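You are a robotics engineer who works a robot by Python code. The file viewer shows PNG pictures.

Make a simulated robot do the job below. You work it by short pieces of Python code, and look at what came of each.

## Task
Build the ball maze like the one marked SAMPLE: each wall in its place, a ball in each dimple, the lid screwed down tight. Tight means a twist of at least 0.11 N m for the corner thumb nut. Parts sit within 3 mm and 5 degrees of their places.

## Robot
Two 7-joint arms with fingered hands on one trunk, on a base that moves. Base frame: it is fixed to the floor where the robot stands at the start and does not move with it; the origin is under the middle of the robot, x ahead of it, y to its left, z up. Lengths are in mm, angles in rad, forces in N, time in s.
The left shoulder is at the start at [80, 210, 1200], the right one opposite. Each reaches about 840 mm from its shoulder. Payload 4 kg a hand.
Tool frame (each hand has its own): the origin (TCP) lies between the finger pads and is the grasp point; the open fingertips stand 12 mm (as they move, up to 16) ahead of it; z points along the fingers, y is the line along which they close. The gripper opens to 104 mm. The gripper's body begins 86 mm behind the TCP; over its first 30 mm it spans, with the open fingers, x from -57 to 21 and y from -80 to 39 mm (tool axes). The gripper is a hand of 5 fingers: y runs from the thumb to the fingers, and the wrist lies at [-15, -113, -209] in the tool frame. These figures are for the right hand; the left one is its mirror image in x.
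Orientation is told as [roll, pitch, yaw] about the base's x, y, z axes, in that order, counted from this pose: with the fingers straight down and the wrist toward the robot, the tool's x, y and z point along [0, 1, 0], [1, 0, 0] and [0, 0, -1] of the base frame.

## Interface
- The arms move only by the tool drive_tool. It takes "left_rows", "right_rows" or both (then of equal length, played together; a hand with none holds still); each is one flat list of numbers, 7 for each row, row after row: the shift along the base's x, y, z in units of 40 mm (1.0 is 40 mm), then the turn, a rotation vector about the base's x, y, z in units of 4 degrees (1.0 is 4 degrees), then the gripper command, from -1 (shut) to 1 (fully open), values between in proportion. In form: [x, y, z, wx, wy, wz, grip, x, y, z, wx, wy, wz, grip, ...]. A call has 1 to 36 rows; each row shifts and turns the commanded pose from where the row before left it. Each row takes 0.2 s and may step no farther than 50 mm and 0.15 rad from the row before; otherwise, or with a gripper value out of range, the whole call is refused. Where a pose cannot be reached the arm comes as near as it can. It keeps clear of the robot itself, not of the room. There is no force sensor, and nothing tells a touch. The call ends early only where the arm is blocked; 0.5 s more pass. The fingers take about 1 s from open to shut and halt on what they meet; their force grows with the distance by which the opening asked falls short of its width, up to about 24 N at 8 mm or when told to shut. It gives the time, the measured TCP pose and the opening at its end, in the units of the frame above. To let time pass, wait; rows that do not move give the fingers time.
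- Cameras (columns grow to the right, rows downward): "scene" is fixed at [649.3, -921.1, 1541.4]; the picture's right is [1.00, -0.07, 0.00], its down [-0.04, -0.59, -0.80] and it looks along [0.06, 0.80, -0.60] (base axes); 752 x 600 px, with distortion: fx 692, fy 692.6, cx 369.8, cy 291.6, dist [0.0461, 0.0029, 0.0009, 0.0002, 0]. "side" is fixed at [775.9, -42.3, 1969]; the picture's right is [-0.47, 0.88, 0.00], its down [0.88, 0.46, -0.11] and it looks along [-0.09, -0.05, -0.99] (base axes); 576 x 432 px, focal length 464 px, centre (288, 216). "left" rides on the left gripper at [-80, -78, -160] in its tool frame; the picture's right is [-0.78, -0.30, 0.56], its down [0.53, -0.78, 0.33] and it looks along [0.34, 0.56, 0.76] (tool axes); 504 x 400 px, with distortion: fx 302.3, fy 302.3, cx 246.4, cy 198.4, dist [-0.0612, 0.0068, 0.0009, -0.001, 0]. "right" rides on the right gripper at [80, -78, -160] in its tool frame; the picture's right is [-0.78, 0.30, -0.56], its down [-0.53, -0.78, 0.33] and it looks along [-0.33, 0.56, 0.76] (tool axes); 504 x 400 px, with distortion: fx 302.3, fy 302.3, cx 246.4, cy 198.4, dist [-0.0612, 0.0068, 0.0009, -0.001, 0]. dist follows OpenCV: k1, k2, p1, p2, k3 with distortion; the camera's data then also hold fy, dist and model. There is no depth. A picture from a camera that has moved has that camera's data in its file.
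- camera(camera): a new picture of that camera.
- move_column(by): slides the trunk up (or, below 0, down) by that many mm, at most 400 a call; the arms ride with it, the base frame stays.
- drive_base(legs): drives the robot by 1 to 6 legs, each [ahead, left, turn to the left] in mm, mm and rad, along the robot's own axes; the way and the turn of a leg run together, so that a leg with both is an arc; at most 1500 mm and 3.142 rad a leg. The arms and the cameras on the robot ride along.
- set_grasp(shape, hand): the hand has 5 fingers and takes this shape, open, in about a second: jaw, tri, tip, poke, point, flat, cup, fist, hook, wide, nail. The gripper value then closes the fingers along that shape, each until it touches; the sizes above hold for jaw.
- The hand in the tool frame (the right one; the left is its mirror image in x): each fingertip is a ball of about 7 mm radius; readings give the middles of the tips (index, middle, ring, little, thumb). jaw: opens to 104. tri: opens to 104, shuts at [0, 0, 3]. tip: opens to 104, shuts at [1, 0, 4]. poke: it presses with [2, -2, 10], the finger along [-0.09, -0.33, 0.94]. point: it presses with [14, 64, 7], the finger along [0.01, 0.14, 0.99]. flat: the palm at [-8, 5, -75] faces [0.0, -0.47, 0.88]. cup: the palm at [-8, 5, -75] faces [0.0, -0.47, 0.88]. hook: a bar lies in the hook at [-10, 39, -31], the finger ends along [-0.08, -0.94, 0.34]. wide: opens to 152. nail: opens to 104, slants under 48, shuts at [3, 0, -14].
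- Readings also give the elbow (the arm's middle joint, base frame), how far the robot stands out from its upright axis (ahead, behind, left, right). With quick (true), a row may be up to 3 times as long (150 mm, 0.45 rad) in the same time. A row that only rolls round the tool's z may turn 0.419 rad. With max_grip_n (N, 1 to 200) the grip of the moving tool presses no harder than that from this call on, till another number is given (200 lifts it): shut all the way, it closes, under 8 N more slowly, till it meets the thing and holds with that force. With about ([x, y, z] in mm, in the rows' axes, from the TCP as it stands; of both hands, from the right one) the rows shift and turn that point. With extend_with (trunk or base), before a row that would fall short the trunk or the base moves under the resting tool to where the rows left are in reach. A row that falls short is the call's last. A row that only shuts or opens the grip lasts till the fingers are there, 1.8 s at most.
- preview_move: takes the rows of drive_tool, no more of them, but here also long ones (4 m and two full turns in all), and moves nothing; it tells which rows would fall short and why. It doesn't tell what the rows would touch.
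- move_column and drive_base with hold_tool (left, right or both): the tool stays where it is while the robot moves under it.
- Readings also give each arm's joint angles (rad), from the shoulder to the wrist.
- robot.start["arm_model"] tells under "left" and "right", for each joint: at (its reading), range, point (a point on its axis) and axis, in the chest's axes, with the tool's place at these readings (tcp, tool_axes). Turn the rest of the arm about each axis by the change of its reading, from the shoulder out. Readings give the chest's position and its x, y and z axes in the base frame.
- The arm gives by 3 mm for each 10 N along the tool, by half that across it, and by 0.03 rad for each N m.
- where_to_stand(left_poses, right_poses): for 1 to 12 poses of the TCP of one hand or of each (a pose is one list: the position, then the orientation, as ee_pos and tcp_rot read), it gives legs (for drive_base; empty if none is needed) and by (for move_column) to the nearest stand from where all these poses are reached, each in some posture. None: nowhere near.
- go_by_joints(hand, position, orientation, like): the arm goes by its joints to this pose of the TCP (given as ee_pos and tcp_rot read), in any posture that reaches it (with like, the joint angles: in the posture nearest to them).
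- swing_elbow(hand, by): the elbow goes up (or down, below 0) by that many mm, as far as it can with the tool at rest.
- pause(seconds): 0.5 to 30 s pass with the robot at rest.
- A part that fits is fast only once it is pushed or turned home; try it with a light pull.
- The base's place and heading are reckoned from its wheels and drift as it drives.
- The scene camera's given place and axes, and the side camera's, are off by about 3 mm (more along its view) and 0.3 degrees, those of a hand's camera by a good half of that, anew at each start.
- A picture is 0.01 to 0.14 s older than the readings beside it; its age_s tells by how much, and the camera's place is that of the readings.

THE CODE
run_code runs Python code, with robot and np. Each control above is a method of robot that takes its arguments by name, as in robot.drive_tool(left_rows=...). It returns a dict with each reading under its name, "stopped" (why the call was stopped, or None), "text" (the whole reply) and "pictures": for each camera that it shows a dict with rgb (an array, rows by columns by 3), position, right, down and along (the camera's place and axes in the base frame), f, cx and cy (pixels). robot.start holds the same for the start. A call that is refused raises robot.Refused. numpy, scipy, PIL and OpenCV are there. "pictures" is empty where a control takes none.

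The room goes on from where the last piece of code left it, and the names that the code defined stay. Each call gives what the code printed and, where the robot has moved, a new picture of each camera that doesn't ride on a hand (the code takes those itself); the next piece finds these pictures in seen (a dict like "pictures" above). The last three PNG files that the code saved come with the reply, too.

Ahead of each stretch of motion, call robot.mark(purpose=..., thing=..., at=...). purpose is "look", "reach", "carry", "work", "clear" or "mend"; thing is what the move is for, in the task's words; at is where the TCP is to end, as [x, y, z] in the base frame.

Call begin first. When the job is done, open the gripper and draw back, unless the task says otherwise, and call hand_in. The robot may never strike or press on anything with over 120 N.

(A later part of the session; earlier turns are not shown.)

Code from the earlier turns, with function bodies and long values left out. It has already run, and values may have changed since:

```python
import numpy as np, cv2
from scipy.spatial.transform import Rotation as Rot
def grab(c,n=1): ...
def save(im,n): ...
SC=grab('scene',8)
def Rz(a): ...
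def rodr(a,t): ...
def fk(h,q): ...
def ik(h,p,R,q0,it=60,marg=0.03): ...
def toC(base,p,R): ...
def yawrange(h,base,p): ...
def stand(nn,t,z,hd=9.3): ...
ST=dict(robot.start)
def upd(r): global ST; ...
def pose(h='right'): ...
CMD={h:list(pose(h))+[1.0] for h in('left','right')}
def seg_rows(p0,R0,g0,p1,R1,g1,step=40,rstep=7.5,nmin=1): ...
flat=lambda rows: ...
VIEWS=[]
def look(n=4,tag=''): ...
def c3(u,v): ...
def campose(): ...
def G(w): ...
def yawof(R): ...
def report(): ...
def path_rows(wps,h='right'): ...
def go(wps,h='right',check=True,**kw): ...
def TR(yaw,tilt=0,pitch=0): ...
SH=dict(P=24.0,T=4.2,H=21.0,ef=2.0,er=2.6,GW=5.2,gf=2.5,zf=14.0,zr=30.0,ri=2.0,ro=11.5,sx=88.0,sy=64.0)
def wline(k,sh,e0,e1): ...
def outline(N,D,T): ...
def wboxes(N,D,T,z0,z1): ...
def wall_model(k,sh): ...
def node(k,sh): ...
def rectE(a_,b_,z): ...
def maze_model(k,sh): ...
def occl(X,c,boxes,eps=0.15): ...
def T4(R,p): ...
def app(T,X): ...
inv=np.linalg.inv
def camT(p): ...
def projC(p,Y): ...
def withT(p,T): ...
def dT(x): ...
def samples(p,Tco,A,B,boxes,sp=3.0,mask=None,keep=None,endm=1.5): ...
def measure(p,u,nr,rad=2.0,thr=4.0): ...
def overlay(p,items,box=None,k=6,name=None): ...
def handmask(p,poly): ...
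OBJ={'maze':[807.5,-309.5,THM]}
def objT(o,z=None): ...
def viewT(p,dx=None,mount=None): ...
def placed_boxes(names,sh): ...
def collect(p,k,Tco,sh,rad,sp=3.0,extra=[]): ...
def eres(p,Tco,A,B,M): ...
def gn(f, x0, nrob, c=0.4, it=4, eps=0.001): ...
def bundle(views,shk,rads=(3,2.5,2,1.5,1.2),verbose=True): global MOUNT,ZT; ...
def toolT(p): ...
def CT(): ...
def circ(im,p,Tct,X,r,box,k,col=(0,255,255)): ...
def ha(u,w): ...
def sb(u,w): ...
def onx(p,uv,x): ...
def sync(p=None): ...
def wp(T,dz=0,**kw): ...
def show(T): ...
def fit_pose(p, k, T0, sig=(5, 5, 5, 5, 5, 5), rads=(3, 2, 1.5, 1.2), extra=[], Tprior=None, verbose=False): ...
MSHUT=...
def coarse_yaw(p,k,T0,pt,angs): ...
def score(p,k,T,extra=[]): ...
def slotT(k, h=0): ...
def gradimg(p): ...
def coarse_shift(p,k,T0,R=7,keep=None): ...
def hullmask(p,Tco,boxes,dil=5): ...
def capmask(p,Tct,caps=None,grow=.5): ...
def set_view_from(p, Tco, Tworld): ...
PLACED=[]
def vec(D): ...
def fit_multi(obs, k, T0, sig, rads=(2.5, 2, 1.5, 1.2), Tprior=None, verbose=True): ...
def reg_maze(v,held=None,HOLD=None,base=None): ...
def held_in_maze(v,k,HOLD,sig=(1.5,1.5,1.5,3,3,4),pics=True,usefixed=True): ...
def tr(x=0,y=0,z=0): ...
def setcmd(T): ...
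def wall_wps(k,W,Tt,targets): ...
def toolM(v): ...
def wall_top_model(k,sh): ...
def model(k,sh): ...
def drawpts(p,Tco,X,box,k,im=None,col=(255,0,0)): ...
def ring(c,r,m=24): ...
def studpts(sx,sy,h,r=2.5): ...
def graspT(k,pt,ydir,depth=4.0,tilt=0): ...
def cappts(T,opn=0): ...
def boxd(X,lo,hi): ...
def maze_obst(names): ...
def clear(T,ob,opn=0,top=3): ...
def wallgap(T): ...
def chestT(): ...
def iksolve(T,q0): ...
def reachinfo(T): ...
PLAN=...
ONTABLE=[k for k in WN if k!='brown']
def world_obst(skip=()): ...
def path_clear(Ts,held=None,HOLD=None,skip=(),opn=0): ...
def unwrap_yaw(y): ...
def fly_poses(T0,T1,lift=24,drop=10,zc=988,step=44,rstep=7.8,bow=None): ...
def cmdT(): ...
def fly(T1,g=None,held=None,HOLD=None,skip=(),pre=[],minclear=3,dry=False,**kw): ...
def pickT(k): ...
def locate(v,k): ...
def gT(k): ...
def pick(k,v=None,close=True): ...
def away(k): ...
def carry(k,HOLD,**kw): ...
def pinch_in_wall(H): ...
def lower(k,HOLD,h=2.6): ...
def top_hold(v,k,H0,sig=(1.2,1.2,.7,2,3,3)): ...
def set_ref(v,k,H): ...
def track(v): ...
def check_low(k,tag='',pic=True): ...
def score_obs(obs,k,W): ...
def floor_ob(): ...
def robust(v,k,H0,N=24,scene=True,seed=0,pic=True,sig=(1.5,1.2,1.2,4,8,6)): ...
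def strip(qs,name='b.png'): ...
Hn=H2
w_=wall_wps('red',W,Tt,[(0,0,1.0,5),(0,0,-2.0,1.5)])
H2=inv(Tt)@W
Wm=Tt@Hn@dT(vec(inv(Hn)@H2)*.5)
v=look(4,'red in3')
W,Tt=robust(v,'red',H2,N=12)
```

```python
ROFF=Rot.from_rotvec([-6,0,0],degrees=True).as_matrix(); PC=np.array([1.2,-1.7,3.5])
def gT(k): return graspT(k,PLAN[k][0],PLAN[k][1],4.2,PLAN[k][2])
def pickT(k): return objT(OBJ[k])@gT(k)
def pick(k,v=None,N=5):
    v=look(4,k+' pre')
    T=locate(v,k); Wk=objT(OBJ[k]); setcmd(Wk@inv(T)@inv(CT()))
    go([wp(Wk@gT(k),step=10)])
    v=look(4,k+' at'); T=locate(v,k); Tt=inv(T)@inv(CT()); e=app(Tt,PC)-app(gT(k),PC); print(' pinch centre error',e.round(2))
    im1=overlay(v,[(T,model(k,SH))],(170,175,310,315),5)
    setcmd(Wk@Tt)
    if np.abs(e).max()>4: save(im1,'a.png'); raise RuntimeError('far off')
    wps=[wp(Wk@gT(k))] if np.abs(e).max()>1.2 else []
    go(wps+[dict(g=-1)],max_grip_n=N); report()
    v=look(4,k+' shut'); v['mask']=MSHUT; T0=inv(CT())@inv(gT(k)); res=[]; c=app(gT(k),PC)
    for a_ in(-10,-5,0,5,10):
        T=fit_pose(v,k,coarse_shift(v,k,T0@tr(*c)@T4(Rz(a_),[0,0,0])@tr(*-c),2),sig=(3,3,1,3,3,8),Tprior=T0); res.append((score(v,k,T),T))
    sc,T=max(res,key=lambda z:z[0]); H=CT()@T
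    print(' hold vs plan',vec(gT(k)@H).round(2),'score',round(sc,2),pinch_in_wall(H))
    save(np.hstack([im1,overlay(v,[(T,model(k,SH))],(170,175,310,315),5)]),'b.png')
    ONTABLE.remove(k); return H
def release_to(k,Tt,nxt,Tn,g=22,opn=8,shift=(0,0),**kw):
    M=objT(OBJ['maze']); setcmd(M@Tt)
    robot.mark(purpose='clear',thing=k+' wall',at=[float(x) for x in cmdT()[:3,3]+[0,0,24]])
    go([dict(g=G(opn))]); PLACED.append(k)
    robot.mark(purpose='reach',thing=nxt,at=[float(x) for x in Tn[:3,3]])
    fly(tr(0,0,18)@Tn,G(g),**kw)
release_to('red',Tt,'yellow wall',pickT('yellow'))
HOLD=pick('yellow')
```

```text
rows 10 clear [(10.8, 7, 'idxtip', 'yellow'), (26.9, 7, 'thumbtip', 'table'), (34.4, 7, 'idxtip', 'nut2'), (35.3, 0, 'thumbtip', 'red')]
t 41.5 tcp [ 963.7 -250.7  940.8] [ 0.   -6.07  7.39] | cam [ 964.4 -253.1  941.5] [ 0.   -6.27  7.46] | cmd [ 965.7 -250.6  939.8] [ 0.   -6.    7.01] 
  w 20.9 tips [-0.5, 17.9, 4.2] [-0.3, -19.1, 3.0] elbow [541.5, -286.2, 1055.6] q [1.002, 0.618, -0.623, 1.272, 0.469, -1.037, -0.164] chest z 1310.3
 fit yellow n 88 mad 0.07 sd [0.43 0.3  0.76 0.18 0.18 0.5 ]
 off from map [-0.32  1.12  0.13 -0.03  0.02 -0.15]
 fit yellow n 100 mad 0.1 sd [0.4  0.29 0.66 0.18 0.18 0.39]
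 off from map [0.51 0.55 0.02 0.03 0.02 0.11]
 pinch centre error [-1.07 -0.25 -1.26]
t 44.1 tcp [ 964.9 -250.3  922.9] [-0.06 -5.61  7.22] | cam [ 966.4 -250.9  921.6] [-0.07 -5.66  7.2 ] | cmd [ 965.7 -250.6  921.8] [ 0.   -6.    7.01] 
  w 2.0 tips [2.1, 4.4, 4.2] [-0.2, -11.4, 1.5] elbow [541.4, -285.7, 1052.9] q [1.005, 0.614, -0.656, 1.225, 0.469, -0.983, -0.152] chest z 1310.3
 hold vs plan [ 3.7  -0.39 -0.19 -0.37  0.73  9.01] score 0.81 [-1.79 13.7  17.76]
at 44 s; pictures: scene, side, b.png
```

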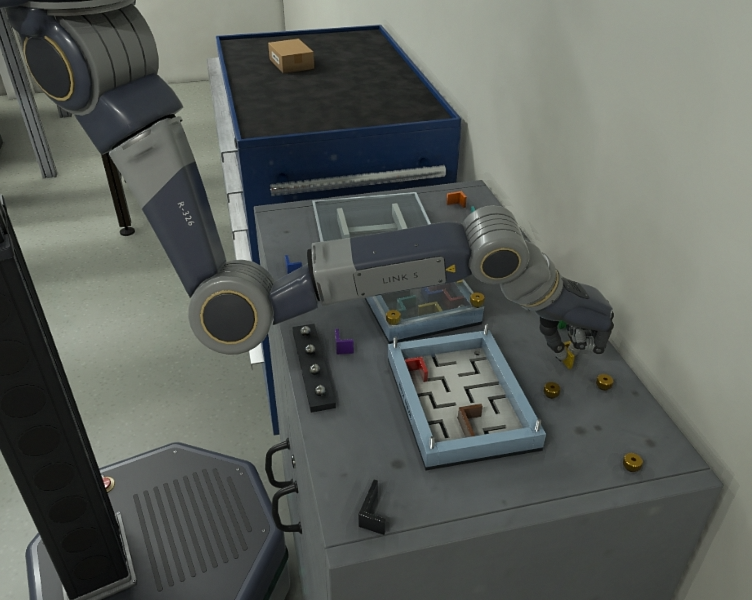

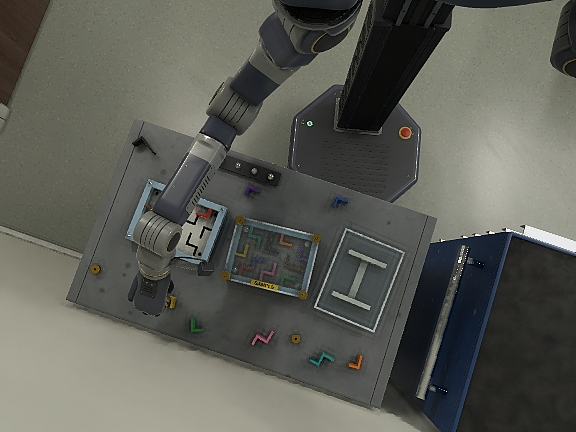

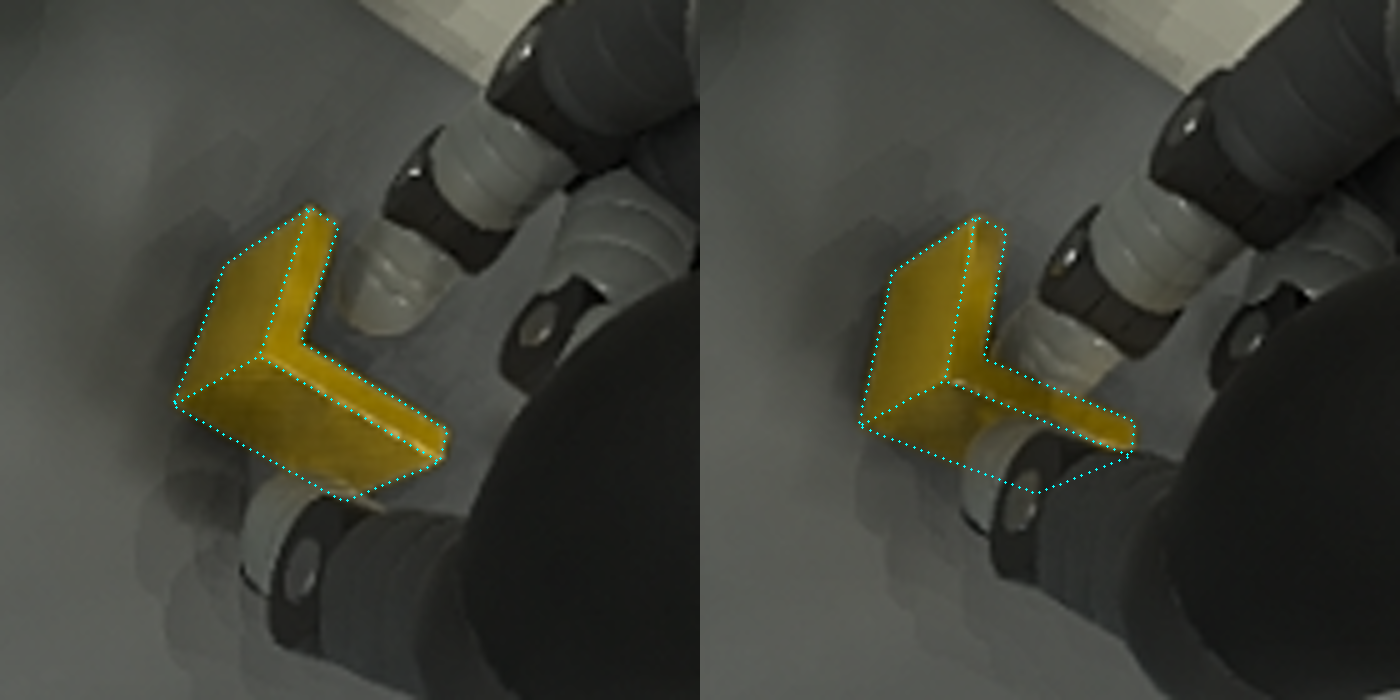

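```python
def robust(v,k,H0,N=12,fixed=('scene',),seed=0,pic=True,sig=(1.5,1.5,1.0,4,6,6),spread=1.0):
    Tt=toolM(v); vv=dict(v); vv['mask']=MSHUT; ob=model('maze',SH)[2]+placed_boxes(PLACED,SH)+floor_ob(); obs=[(vv,v['Tm'],1.0,ob)]
    s=grab('scene',6); s.update(fixed=True,dx=SC['dx']); Tcf=inv(viewT(s))@objT(OBJ['maze']); s['mask']=capmask(s,Tcf@Tt)|capmask(s,inv(viewT(s)),armcaps())
    if 'scene' in fixed: obs.append((s,Tcf,.6,ob))
    rng=np.random.default_rng(seed); c=app(inv(H0),PC); res=[]; Rw=inv(H0)[:3,:3]
    Tp=Tt@H0@tr(*c)
    for i in range(N):
        x=rng.normal(size=6)*np.array([1,.7,.5,1.5,3,4])*(i>0)*spread; x=np.r_[Rw@x[:3],Rw@x[3:]]
        W0=Tt@H0@tr(*c)@dT(x)@tr(*-c)
        W=fit_multi(obs,k,W0,sig,rads=(2.5,1.5,1.2),Tprior=Tt@H0,verbose=False); res.append((score_obs(obs,k,W),W))
    res.sort(key=lambda z:-z[0])
    W=fit_multi(obs,k,res[0][1],sig,rads=(1.2,),Tprior=Tt@H0); W1=fit_multi(obs[:1],k,W,sig,rads=(1.2,),Tprior=Tt@H0,verbose=False)
    S=inv(slotT(k)); H=inv(Tt)@W
    print('  by hold  ',vec(S@Tt@H0).round(2),'\n  hand only',vec(S@W1).round(2),'\n  best     ',vec(S@W).round(2),'scores',[round(z[0],2) for z in res[:4]],'\n  hold',vec(gT(k)@H).round(2),pinch_in_wall(H),'tipmid',app(inv(H),v['tips'][[0,4]].mean(0)).round(1))
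    if pic:
        X=np.mean(model(k,SH)[0],0); c=projC(v,app(v['Tm']@W,X)).round().astype(int); box=(c[0]-45,c[1]-45,c[0]+45,c[1]+45)
        c=projC(s,app(Tcf@W,X)).round().astype(int); box2=(c[0]-27,c[1]-27,c[0]+27,c[1]+27)
        br=lambda im:(255*(im/255.)**.6).astype(np.uint8)
        save(br(np.hstack([overlay(v,[(v['Tm']@W,model(k,SH))],box,6),overlay(v,[(v['Tm'],model('maze',SH))],box,6),overlay(s,[(Tcf@W,model(k,SH))],box2,10)])),'a.png')
    v['obs']=obs; v['W']=W
    return W,Tt,H
def armcaps():
    c,Rc=chestT(); P=fk('right',ST['right_joint angles'])[2]@Rc.T+c
    return [(P[1],P[3],55),(P[3],P[5],50)]
def see(k,H,tag,**kw):
    v=look(4,k+' '+tag); reg_maze(v,k,H); return robust(v,k,H,**kw)
def carry(k,HOLD,**kw):
    M=objT(OBJ['maze']); o=away(k)*2
    robot.mark(purpose='carry',thing=k+' wall',at=[float(x) for x in (M@slotT(k,-4)@inv(HOLD))[:3,3]])
    fly(M@tr(o[0],o[1],0)@slotT(k,25)@inv(HOLD),held=k,HOLD=HOLD,lift=20,**kw)
    return see(k,HOLD,'hover',N=20,spread=1.3)
W,Tt,H=carry('yellow',HOLD)
```

```text
rows 15 clear [(7.8, 12, 'held', 'rim'), (20.7, 12, 'held', 'red'), (21.8, 6, 'held', 'stud'), (36.7, 12, 'held', 'table')]
t 47.5 tcp [ 802.7 -249.7  959.4] [-0.29 -5.21 88.64] | cam [ 804.  -248.7  959.6] [-0.35 -5.2  88.68] | cmd [ 801.8 -250.   958.8] [-0.42 -5.3  88.37] 
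  w 1.2 tips [2.2, 3.5, 4.4] [-0.2, -11.4, 1.5] elbow [529.4, -338.2, 1077.2] q [1.262, 0.73, -0.735, 1.232, 1.234, -1.831, -1.538] chest z 1310.0
 fit maze n 888 mad 0.09 sd [0.04 0.06 0.13 0.07 0.13 0.03]
 fit yellow n [66, 42] mad 0.14 sd [0.33 0.27 0.49 0.42 0.61 0.61]
  by hold   [-0.32  1.04 26.87  0.01 -0.04  0.2 ] 
  hand only [ 0.45  1.63 26.84  0.12 -2.75 -1.68] 
  best      [ 0.5   1.56 26.98  0.13 -2.7  -1.74] scores [0.76, 0.76, 0.75, 0.75] 
  hold [ 4.43  0.26 -0.1  -0.06 -1.92  7.08] [-2.24 13.14 17.74] tipmid [ 0.1 13.1 18. ]
at 47 s; pictures: scene, side, a.png
```

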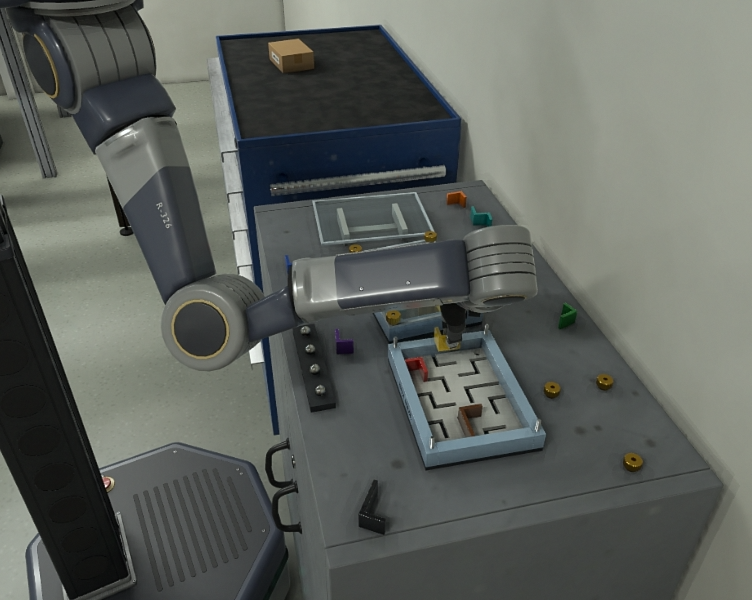

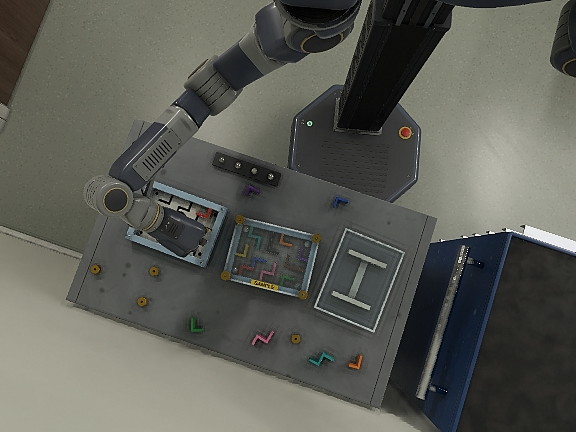

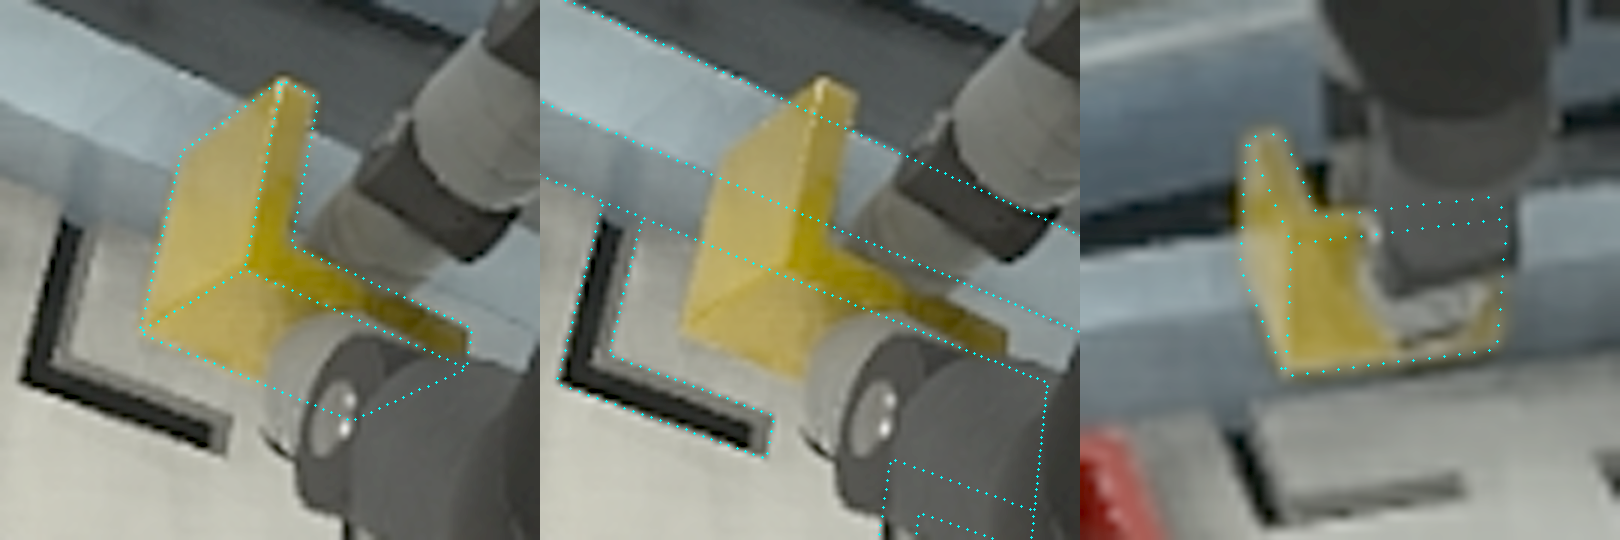

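```python
CUM=np.zeros(3); TRK=[]
_go=go
def go(wps,h='right',**kw):
    global CUM
    p0=CMD[h][0].copy(); r=_go(wps,h,**kw)
    if h=='right': CUM=CUM+CMD[h][0]-p0
    return r
def trk(Tt,tag=''):
    M=objT(OBJ['maze']); d=(M@Tt)[:3,3]-CUM; TRK.append((tag,d)); print('  offset(maze axes)',(M[:3,:3].T@(d-TRK[0][1])).round(2))
def see(k,H,tag,**kw):
    v=look(4,k+' '+tag); reg_maze(v,k,H); out=robust(v,k,H,**kw); trk(out[1],k+' '+tag); return out
trk(Tt,'yellow hover')
def lower(k,W,Tt,H,h=2.3):
    o=away(k)
    go(wall_wps(k,W,Tt,[(o[0]*1.8,o[1]*1.8,20,12),(o[0]*1.0,o[1]*1.0,h+2.5,8),(o[0]*.5,o[1]*.5,h,8)])+[dict()]); report()
    return see(k,H,'low',spread=.6)
W,Tt,H=lower('yellow',W,Tt,H)
```

```text
offset(maze axes) [0. 0. 0.]
t 48.5 tcp [ 799.  -248.6  935.3] [ 0.11 -7.91 90.18] | cam [ 800.2 -247.8  935.5] [ 0.03 -7.97 90.29] | cmd [ 801.  -248.2  936.1] [ 0.06 -7.92 90.25] 
  w 1.2 tips [2.2, 3.5, 4.4] [-0.2, -11.4, 1.5] elbow [523.0, -335.7, 1073.0] q [1.257, 0.71, -0.733, 1.138, 1.244, -1.815, -1.641] chest z 1310.0
 fit maze n 896 mad 0.09 sd [0.05 0.06 0.12 0.06 0.11 0.03]
 fit yellow n [70, 22] mad 0.18 sd [0.38 0.29 0.64 0.58 0.64 0.65]
  by hold   [-0.34 -1.07  1.39  0.11  0.1  -0.08] 
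  hand only [-0.11 -1.24  1.62  2.03  0.03 -1.22] 
  best      [ 0.07 -1.42  2.05  2.3   0.21 -1.44] scores [0.71, 0.69, 0.69, 0.68] 
  hold [ 4.86 -0.04  0.57  2.15 -1.68  5.76] [-3.   14.07 16.55] tipmid [-0.7 14.  16.8]
  offset(maze axes) [-0.78 -1.1  -0.87]
at 49 s; pictures: scene, side, a.png
```

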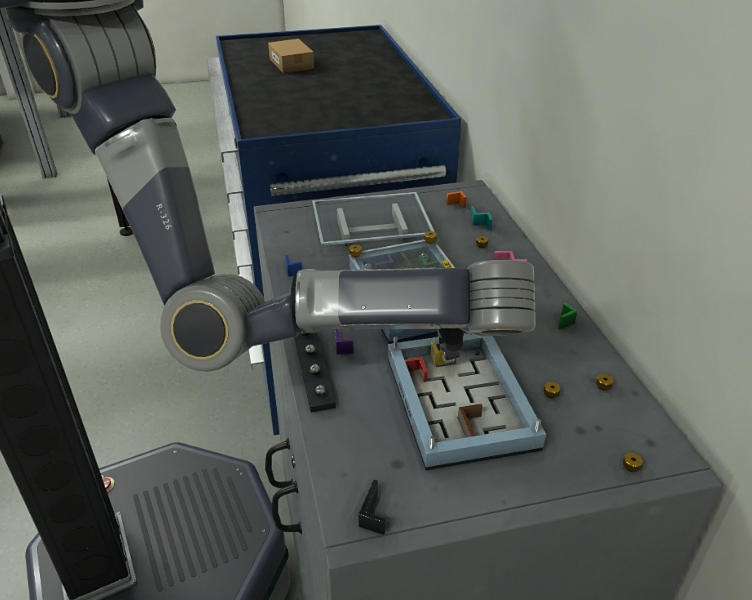

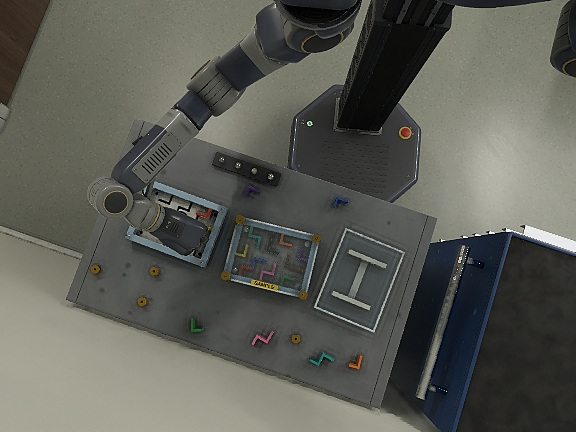

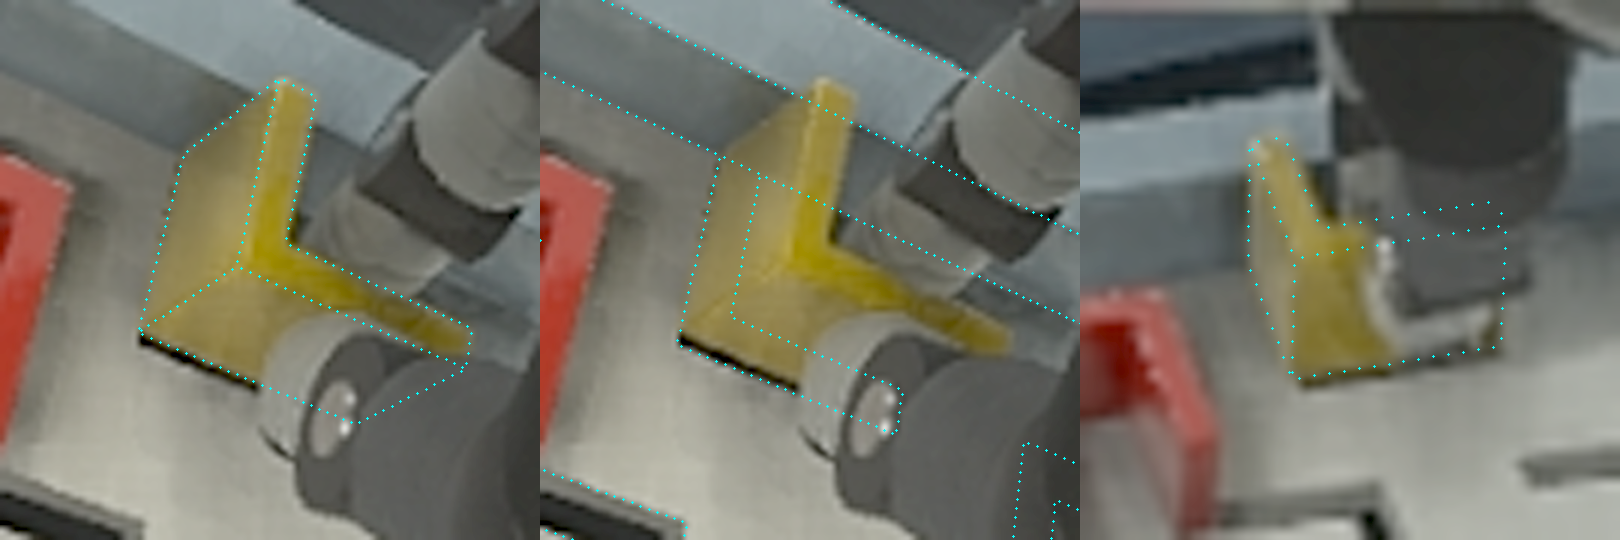

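```python
def blend(Ha,Hb,f): return Ha@dT(vec(inv(Ha)@Hb)*f)
def enter(k,Tt,H,h=1.5,z=-2.0,off=(0,0)):
    w_=wall_wps(k,Tt@H,Tt,[(off[0],off[1],h,5),(off[0],off[1],z,1.8)])
    go([w_[0],dict(),w_[1]]); report()
    return see(k,H,'in',spread=.8)
Hh=inv(toolM(VIEWS[-2]))@VIEWS[-2]['W']
H=blend(Hh,H,.55)
W,Tt,H2=enter('yellow',Tt,H)
```

```text
t 49.7 tcp [ 801.7 -248.4  930.1] [ 1.32 -7.33 90.64] | cam [ 802.2 -248.7  930. ] [ 1.28 -7.56 90.69] | cmd [ 801.5 -247.2  931.1] [ 1.26 -7.72 90.84] 
  w 1.2 tips [2.2, 3.5, 4.4] [-0.2, -11.4, 1.5] elbow [530.9, -336.6, 1076.7] q [1.237, 0.726, -0.737, 1.105, 1.241, -1.815, -1.644] chest z 1310.0
 fit maze n 932 mad 0.1 sd [0.05 0.06 0.11 0.06 0.11 0.03]
 fit yellow n [52, 12] mad 0.2 sd [0.64 0.49 0.73 1.19 1.36 0.68]
  by hold   [ 0.4   0.13 -1.77  0.15 -0.16 -0.31] 
  hand only [ 0.22 -0.83 -1.89 -1.05 -1.17 -2.56] 
  best      [ 0.18 -0.76 -1.92 -0.92 -1.13 -2.52] scores [0.78, 0.78, 0.78, 0.78] 
  hold [ 4.55 -0.82  0.1   0.17 -2.8   4.12] [-2.69 14.13 17.55] tipmid [-0.4 14.2 17.7]
  offset(maze axes) [-0.35 -1.01 -0.61]
at 50 s; pictures: scene, side, a.png
```

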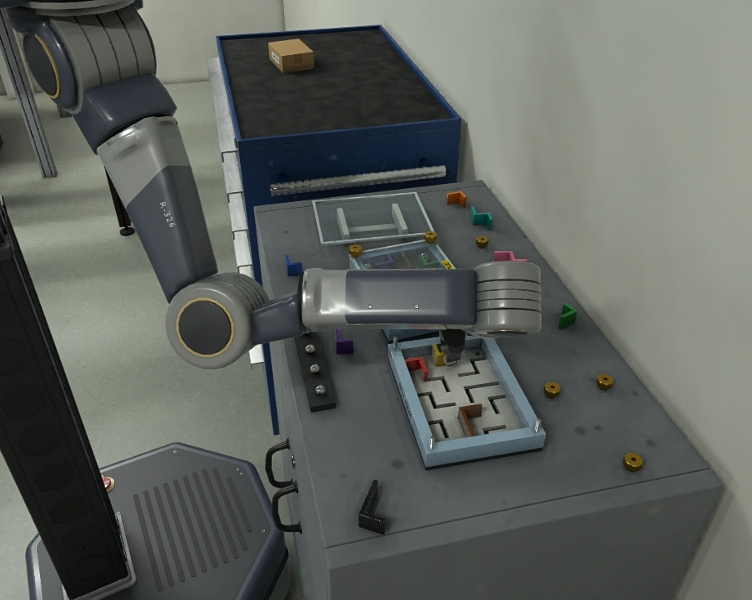

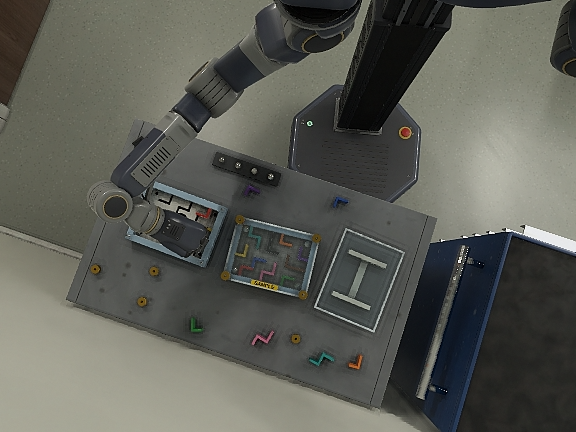

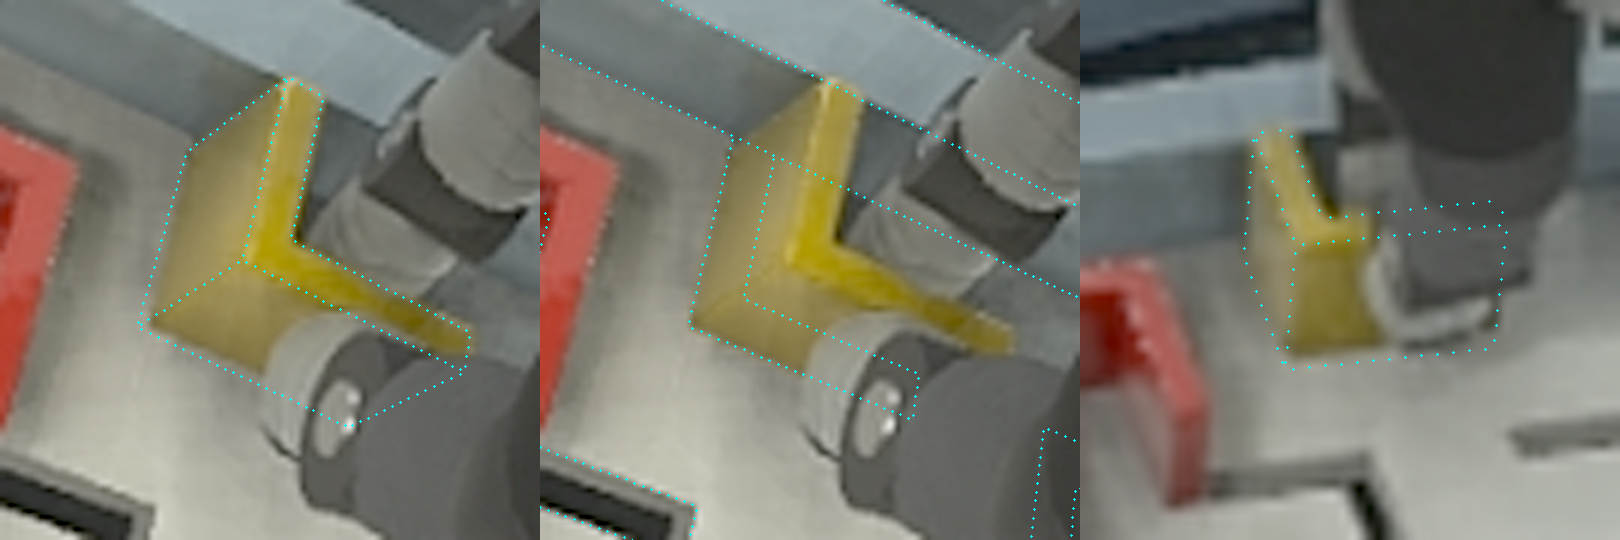

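```python
def home(k,Tt,H,z=-4.7):
    robot.mark(purpose='work',thing=k+' wall',at=[float(x) for x in (objT(OBJ['maze'])@slotT(k,z)@inv(H))[:3,3]])
    go(wall_wps(k,Tt@H,Tt,[(0,0,z,1.6)])); report()
    W,Tt,H2=see(k,H,'home',spread=.6); e=vec(inv(slotT(k))@W)
    if e[2]>-3 or np.abs(e[3:5]).max()>3.5: raise RuntimeError('not seated')
    return W,Tt,H2
W,Tt,H2=home('yellow',Tt,blend(H,H2,.5))
os_=__import__('shutil'); os_.copy('a.png','c.png')
release_to('yellow',Tt,'pink wall',pickT('pink'))
v=look(4,'pink look'); overlay(v,[(inv(viewT(v))@objT(OBJ['pink']),model('pink',SH))],(120,150,330,350),5,'b.png');
```

```text
t 50.5 tcp [ 801.1 -249.4  928.8] [ 1.15 -8.37 92.48] | cam [ 801.4 -248.7  929.1] [ 1.22 -8.31 92.56] | cmd [ 801.6 -247.2  928.7] [ 0.77 -8.26 92.01] 
  w 1.2 tips [2.2, 3.5, 4.4] [-0.2, -11.4, 1.5] elbow [535.0, -338.9, 1080.7] q [1.239, 0.745, -0.764, 1.072, 1.274, -1.817, -1.679] chest z 1309.0
 fit maze n 946 mad 0.09 sd [0.05 0.05 0.11 0.06 0.1  0.02]
 fit yellow n [50, 7] mad 0.13 sd [0.68 0.51 0.78 1.25 1.41 0.75]
  by hold   [ 0.24 -0.97 -4.66 -0.34  0.1   0.44] 
  hand only [ 0.1  -0.99 -4.51 -0.65 -0.72 -0.99] 
  best      [ 0.05 -0.73 -4.52 -0.12 -0.4  -0.58] scores [0.79, 0.79, 0.79, 0.78] 
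  hold [ 4.4  -0.14  0.32  0.92 -2.78  4.22] [-2.57 13.67 17.15] tipmid [-0.3 13.7 17.3]
  offset(maze axes) [-0.2  -1.89 -0.66]
rows 11 clear [(10.3, 8, 'idxtip', 'pink'), (18.0, 7, 'l1', 'roomwall'), (27.3, 8, 'thumbtip', 'table'), (34.5, 0, 'thumbtip', 'yellow')]
t 54.2 tcp [959.  -33.7 938.6] [-15.13  -5.84  88.18] | cam [958.3 -34.4 938.2] [-15.18  -5.81  88.18] | cmd [957.  -30.9 940. ] [-15.08  -5.79  88.2 ] 
  w 21.4 tips [-0.2, 18.5, 4.3] [0.7, -18.5, 2.6] elbow [627.5, -255.0, 1106.2] q [0.651, 0.881, -0.737, 0.871, 1.23, -1.18, -1.478] chest z 1309.4
at 54 s; pictures: scene, side, a.png, c.png, b.png
```

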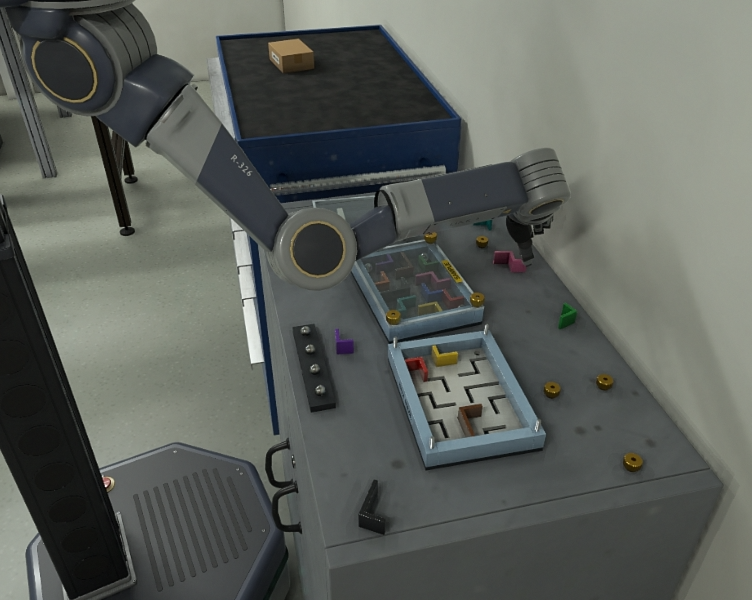

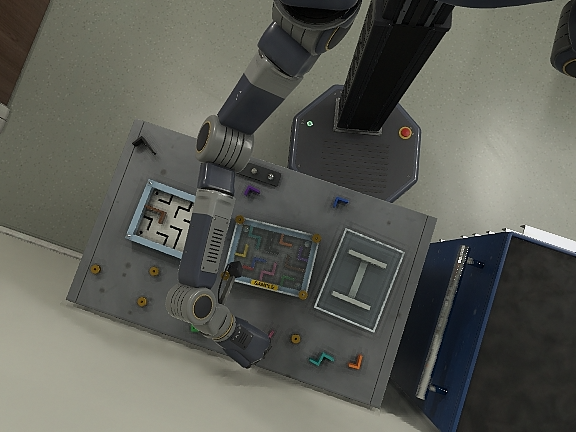

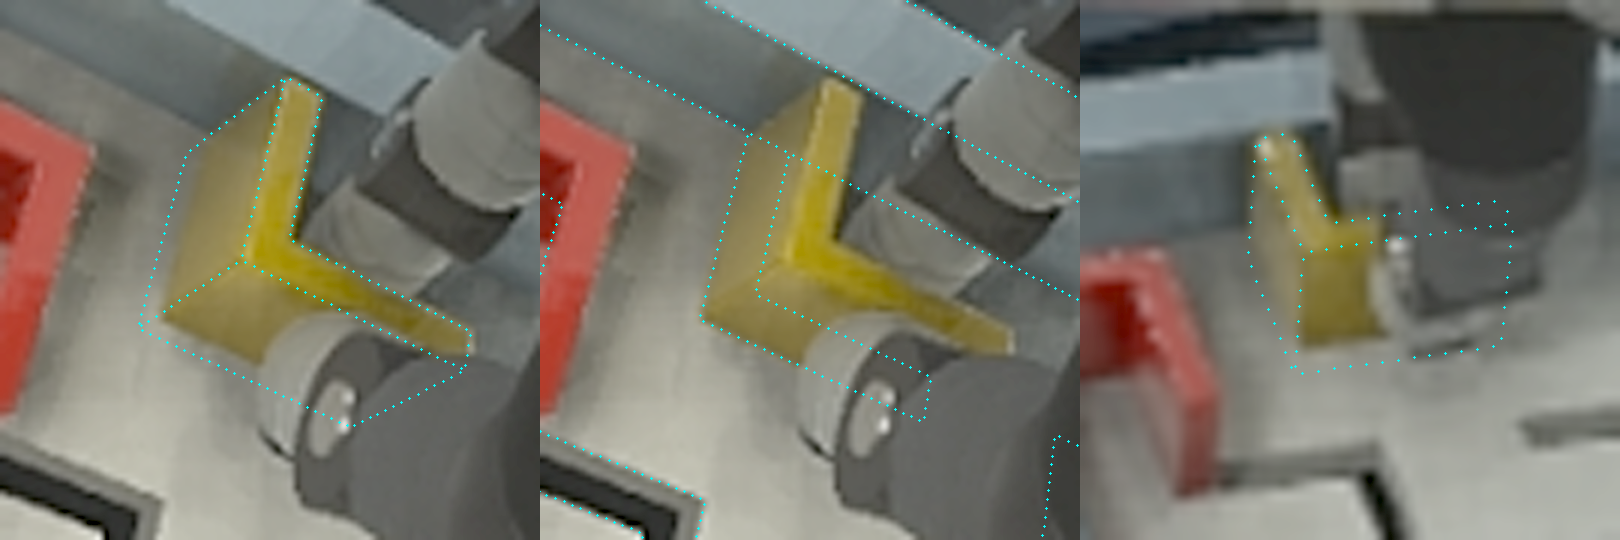

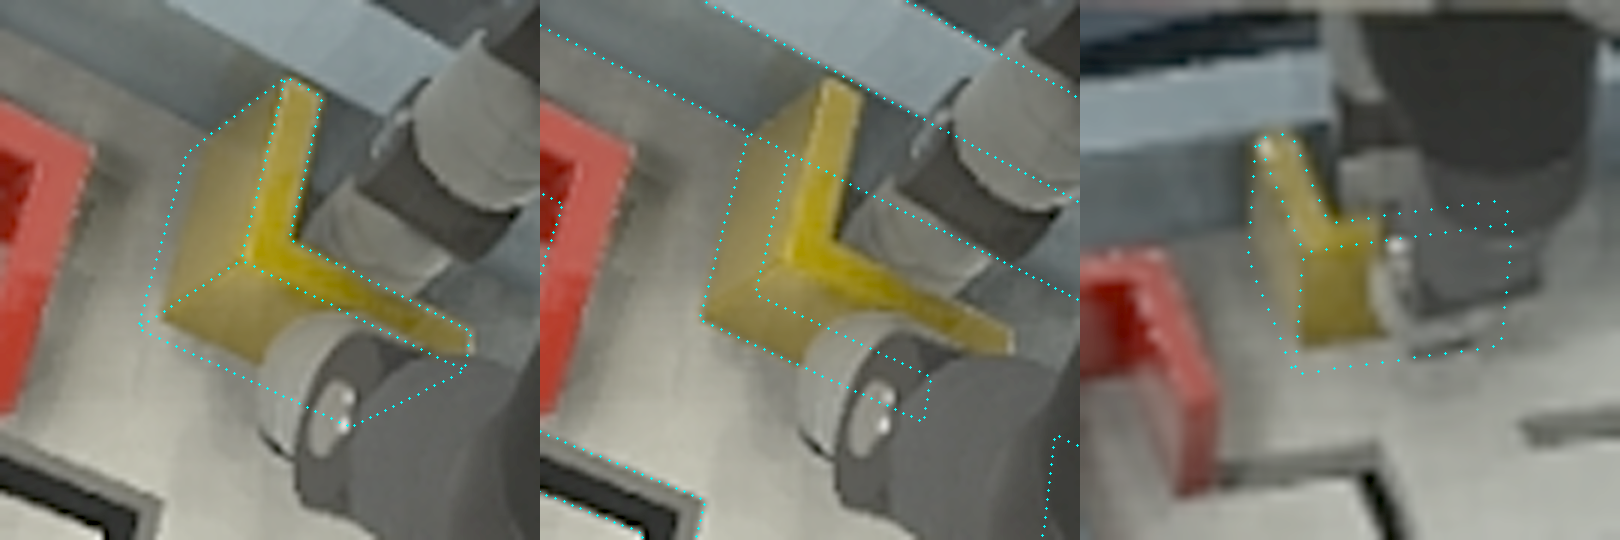

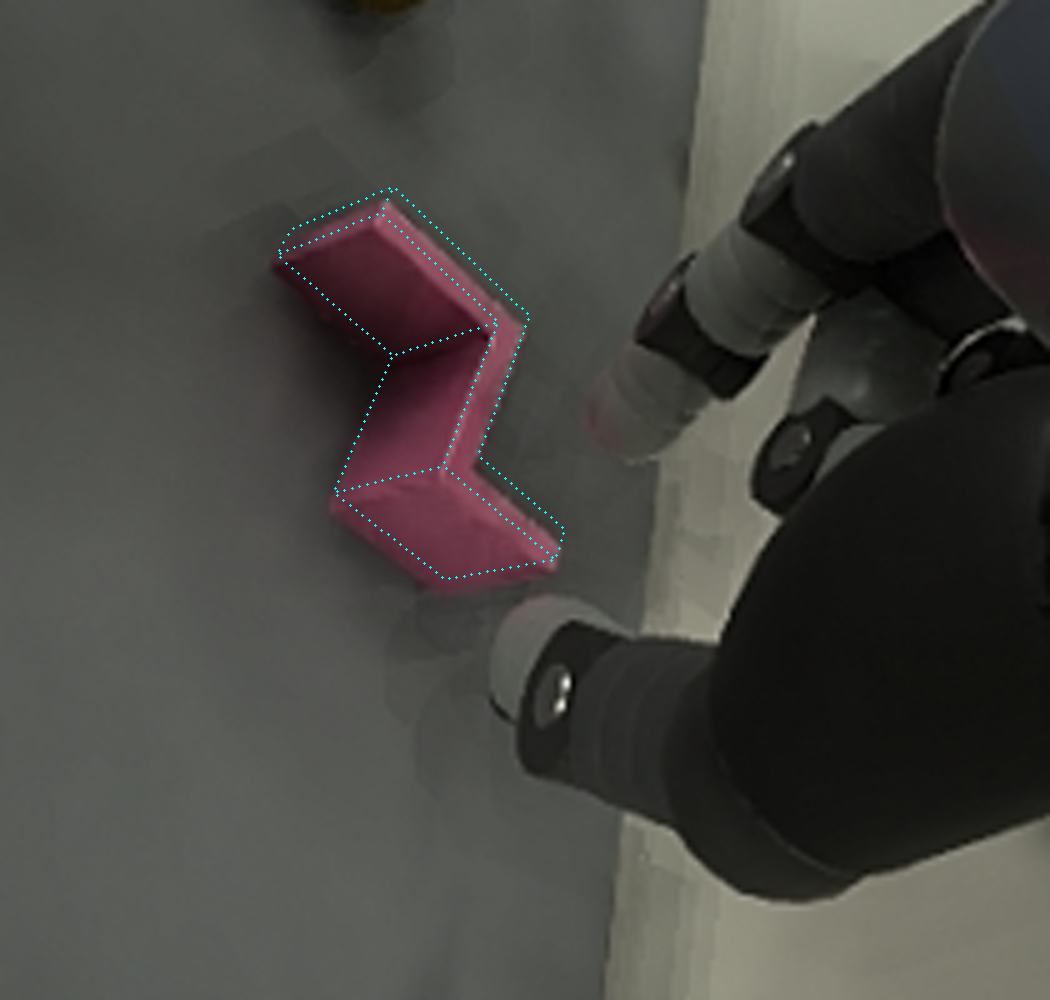

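```python
HOLD=pick('pink')
M=objT(OBJ['maze']); fly(M@tr(0,2,0)@slotT('pink',25)@inv(HOLD),held='pink',HOLD=HOLD,lift=20,dry=True,zc=995)
```

```text
fit pink n 154 mad 0.17 sd [0.34 0.27 0.44 0.19 0.19 0.34]
 off from map [-2.63  0.17  0.25 -0.07  0.06  0.06]
 fit pink n 146 mad 0.19 sd [0.35 0.28 0.42 0.19 0.18 0.34]
 off from map [-0.6   0.74 -0.48 -0.03  0.07  0.3 ]
 pinch centre error [ 0.28  0.8  -0.08]
t 56.3 tcp [956.8 -32.  922. ] [-15.18  -5.9   88.18] | cam [955.2 -31.2 921. ] [-15.13  -5.91  88.27] | cmd [956.2 -30.5 921.9] [-15.07  -6.    87.93] 
  w 3.5 tips [2.3, 5.1, 4.1] [0.5, -11.2, 1.5] elbow [626.3, -252.0, 1104.5] q [0.642, 0.859, -0.733, 0.848, 1.229, -1.152, -1.508] chest z 1309.8
 hold vs plan [-2.96 -0.34  0.3  -1.83 -0.68  4.28] score 0.7 [  2.23 -12.89  16.78]
rows 27 clear [(7.8, 24, 'held', 'rim'), (20.7, 24, 'held', 'brown'), (21.0, 24, 'held', 'red'), (22.4, 0, 'l1', 'roomwall')]
every row is in reach
right fingertips at the last pose, as now bent (base frame): [[760.0, -314.0, 955.0], [761.0, -302.0, 1009.0], [747.0, -298.0, 1021.0], [737.0, -297.0, 1029.0], [758.0, -298.0, 956.0]]
at 56 s; pictures: scene, side, b.png
```

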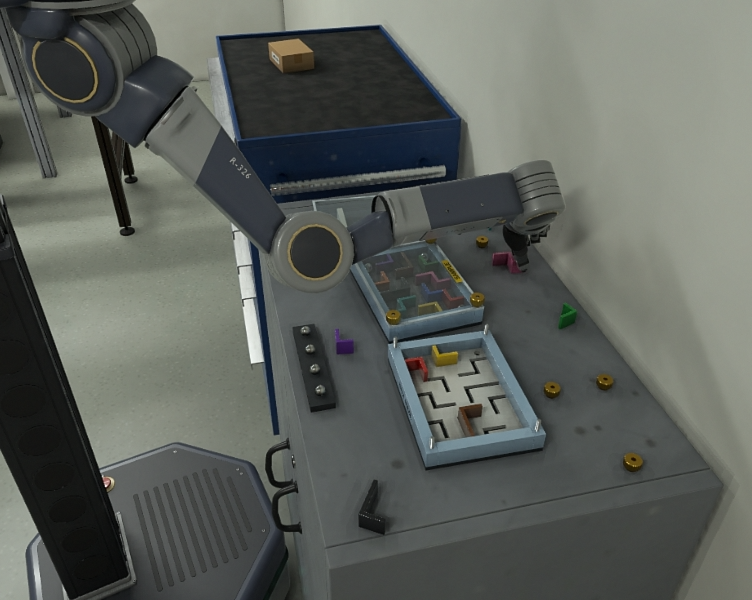

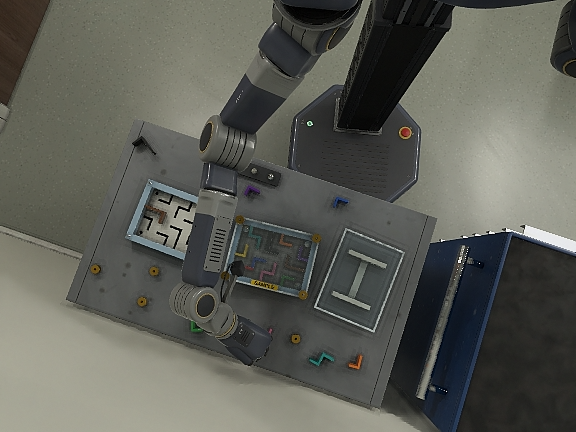

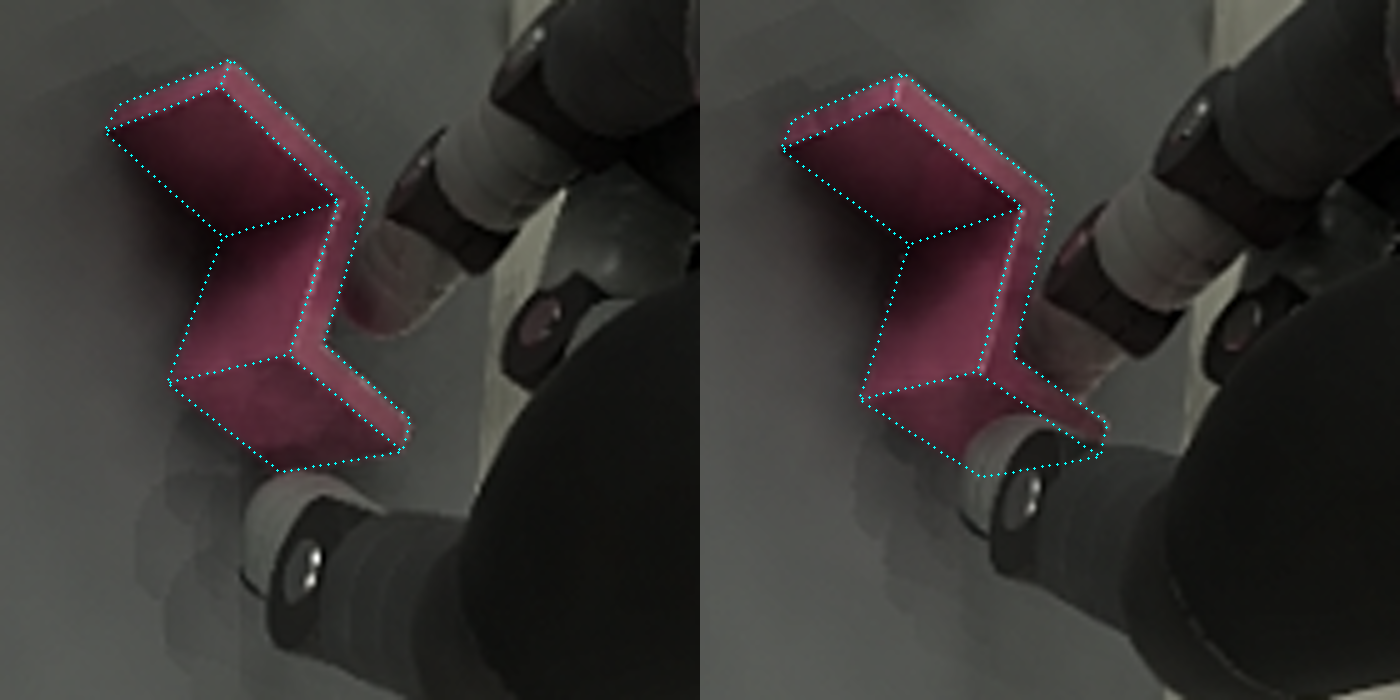

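```python
def carry(k,HOLD,h=25,**kw):
    M=objT(OBJ['maze']); o=away(k)*2
    robot.mark(purpose='carry',thing=k+' wall',at=[float(x) for x in (M@slotT(k,-4)@inv(HOLD))[:3,3]])
    fly(M@tr(o[0],o[1],0)@slotT(k,h)@inv(HOLD),held=k,HOLD=HOLD,lift=20,**kw)
    TRK.clear()
    return see(k,HOLD,'hover',N=20,spread=1.3)
W,Tt,H=carry('pink',HOLD,h=32,zc=1000)
```

```text
rows 27 clear [(14.5, 24, 'held', 'rim'), (21.8, 0, 'l1', 'roomwall'), (24.1, 24, 'held', 'brown'), (24.4, 24, 'held', 'red')]
t 62.3 tcp [ 759.9 -307.7  965.9] [-13.52  -4.98 -85.43] | cam [ 760.5 -308.8  966.1] [-13.55  -4.98 -85.38] | cmd [ 758.5 -308.5  965. ] [-13.25  -5.1  -85.55] 
  w 0.5 tips [2.3, 5.1, 4.1] [0.9, -10.4, 3.3] elbow [515.2, -173.7, 1026.1] q [0.297, 0.401, 0.079, 1.58, -0.869, -1.991, 1.065] chest z 1310.2
 fit maze n 1249 mad 0.1 sd [0.03 0.03 0.06 0.05 0.04 0.02]
 fit pink n [146, 57] mad 0.2 sd [0.17 0.15 0.21 0.48 0.37 0.4 ]
  by hold   [ 0.88  2.29 33.04 -0.41  0.1   0.05] 
  hand only [-0.01  2.6  32.61  0.55  2.24  0.68] 
  best      [ 0.2   2.35 32.3   0.57  2.26  0.6 ] scores [0.74, 0.74, 0.74, 0.74] 
  hold [-3.63 -0.35 -0.45 -0.94  1.52  4.8 ] [  2.12 -12.69  17.84] tipmid [  1.2 -12.3  17.4]
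  offset(maze axes) [0. 0. 0.]
at 62 s; pictures: scene, side, a.png
```

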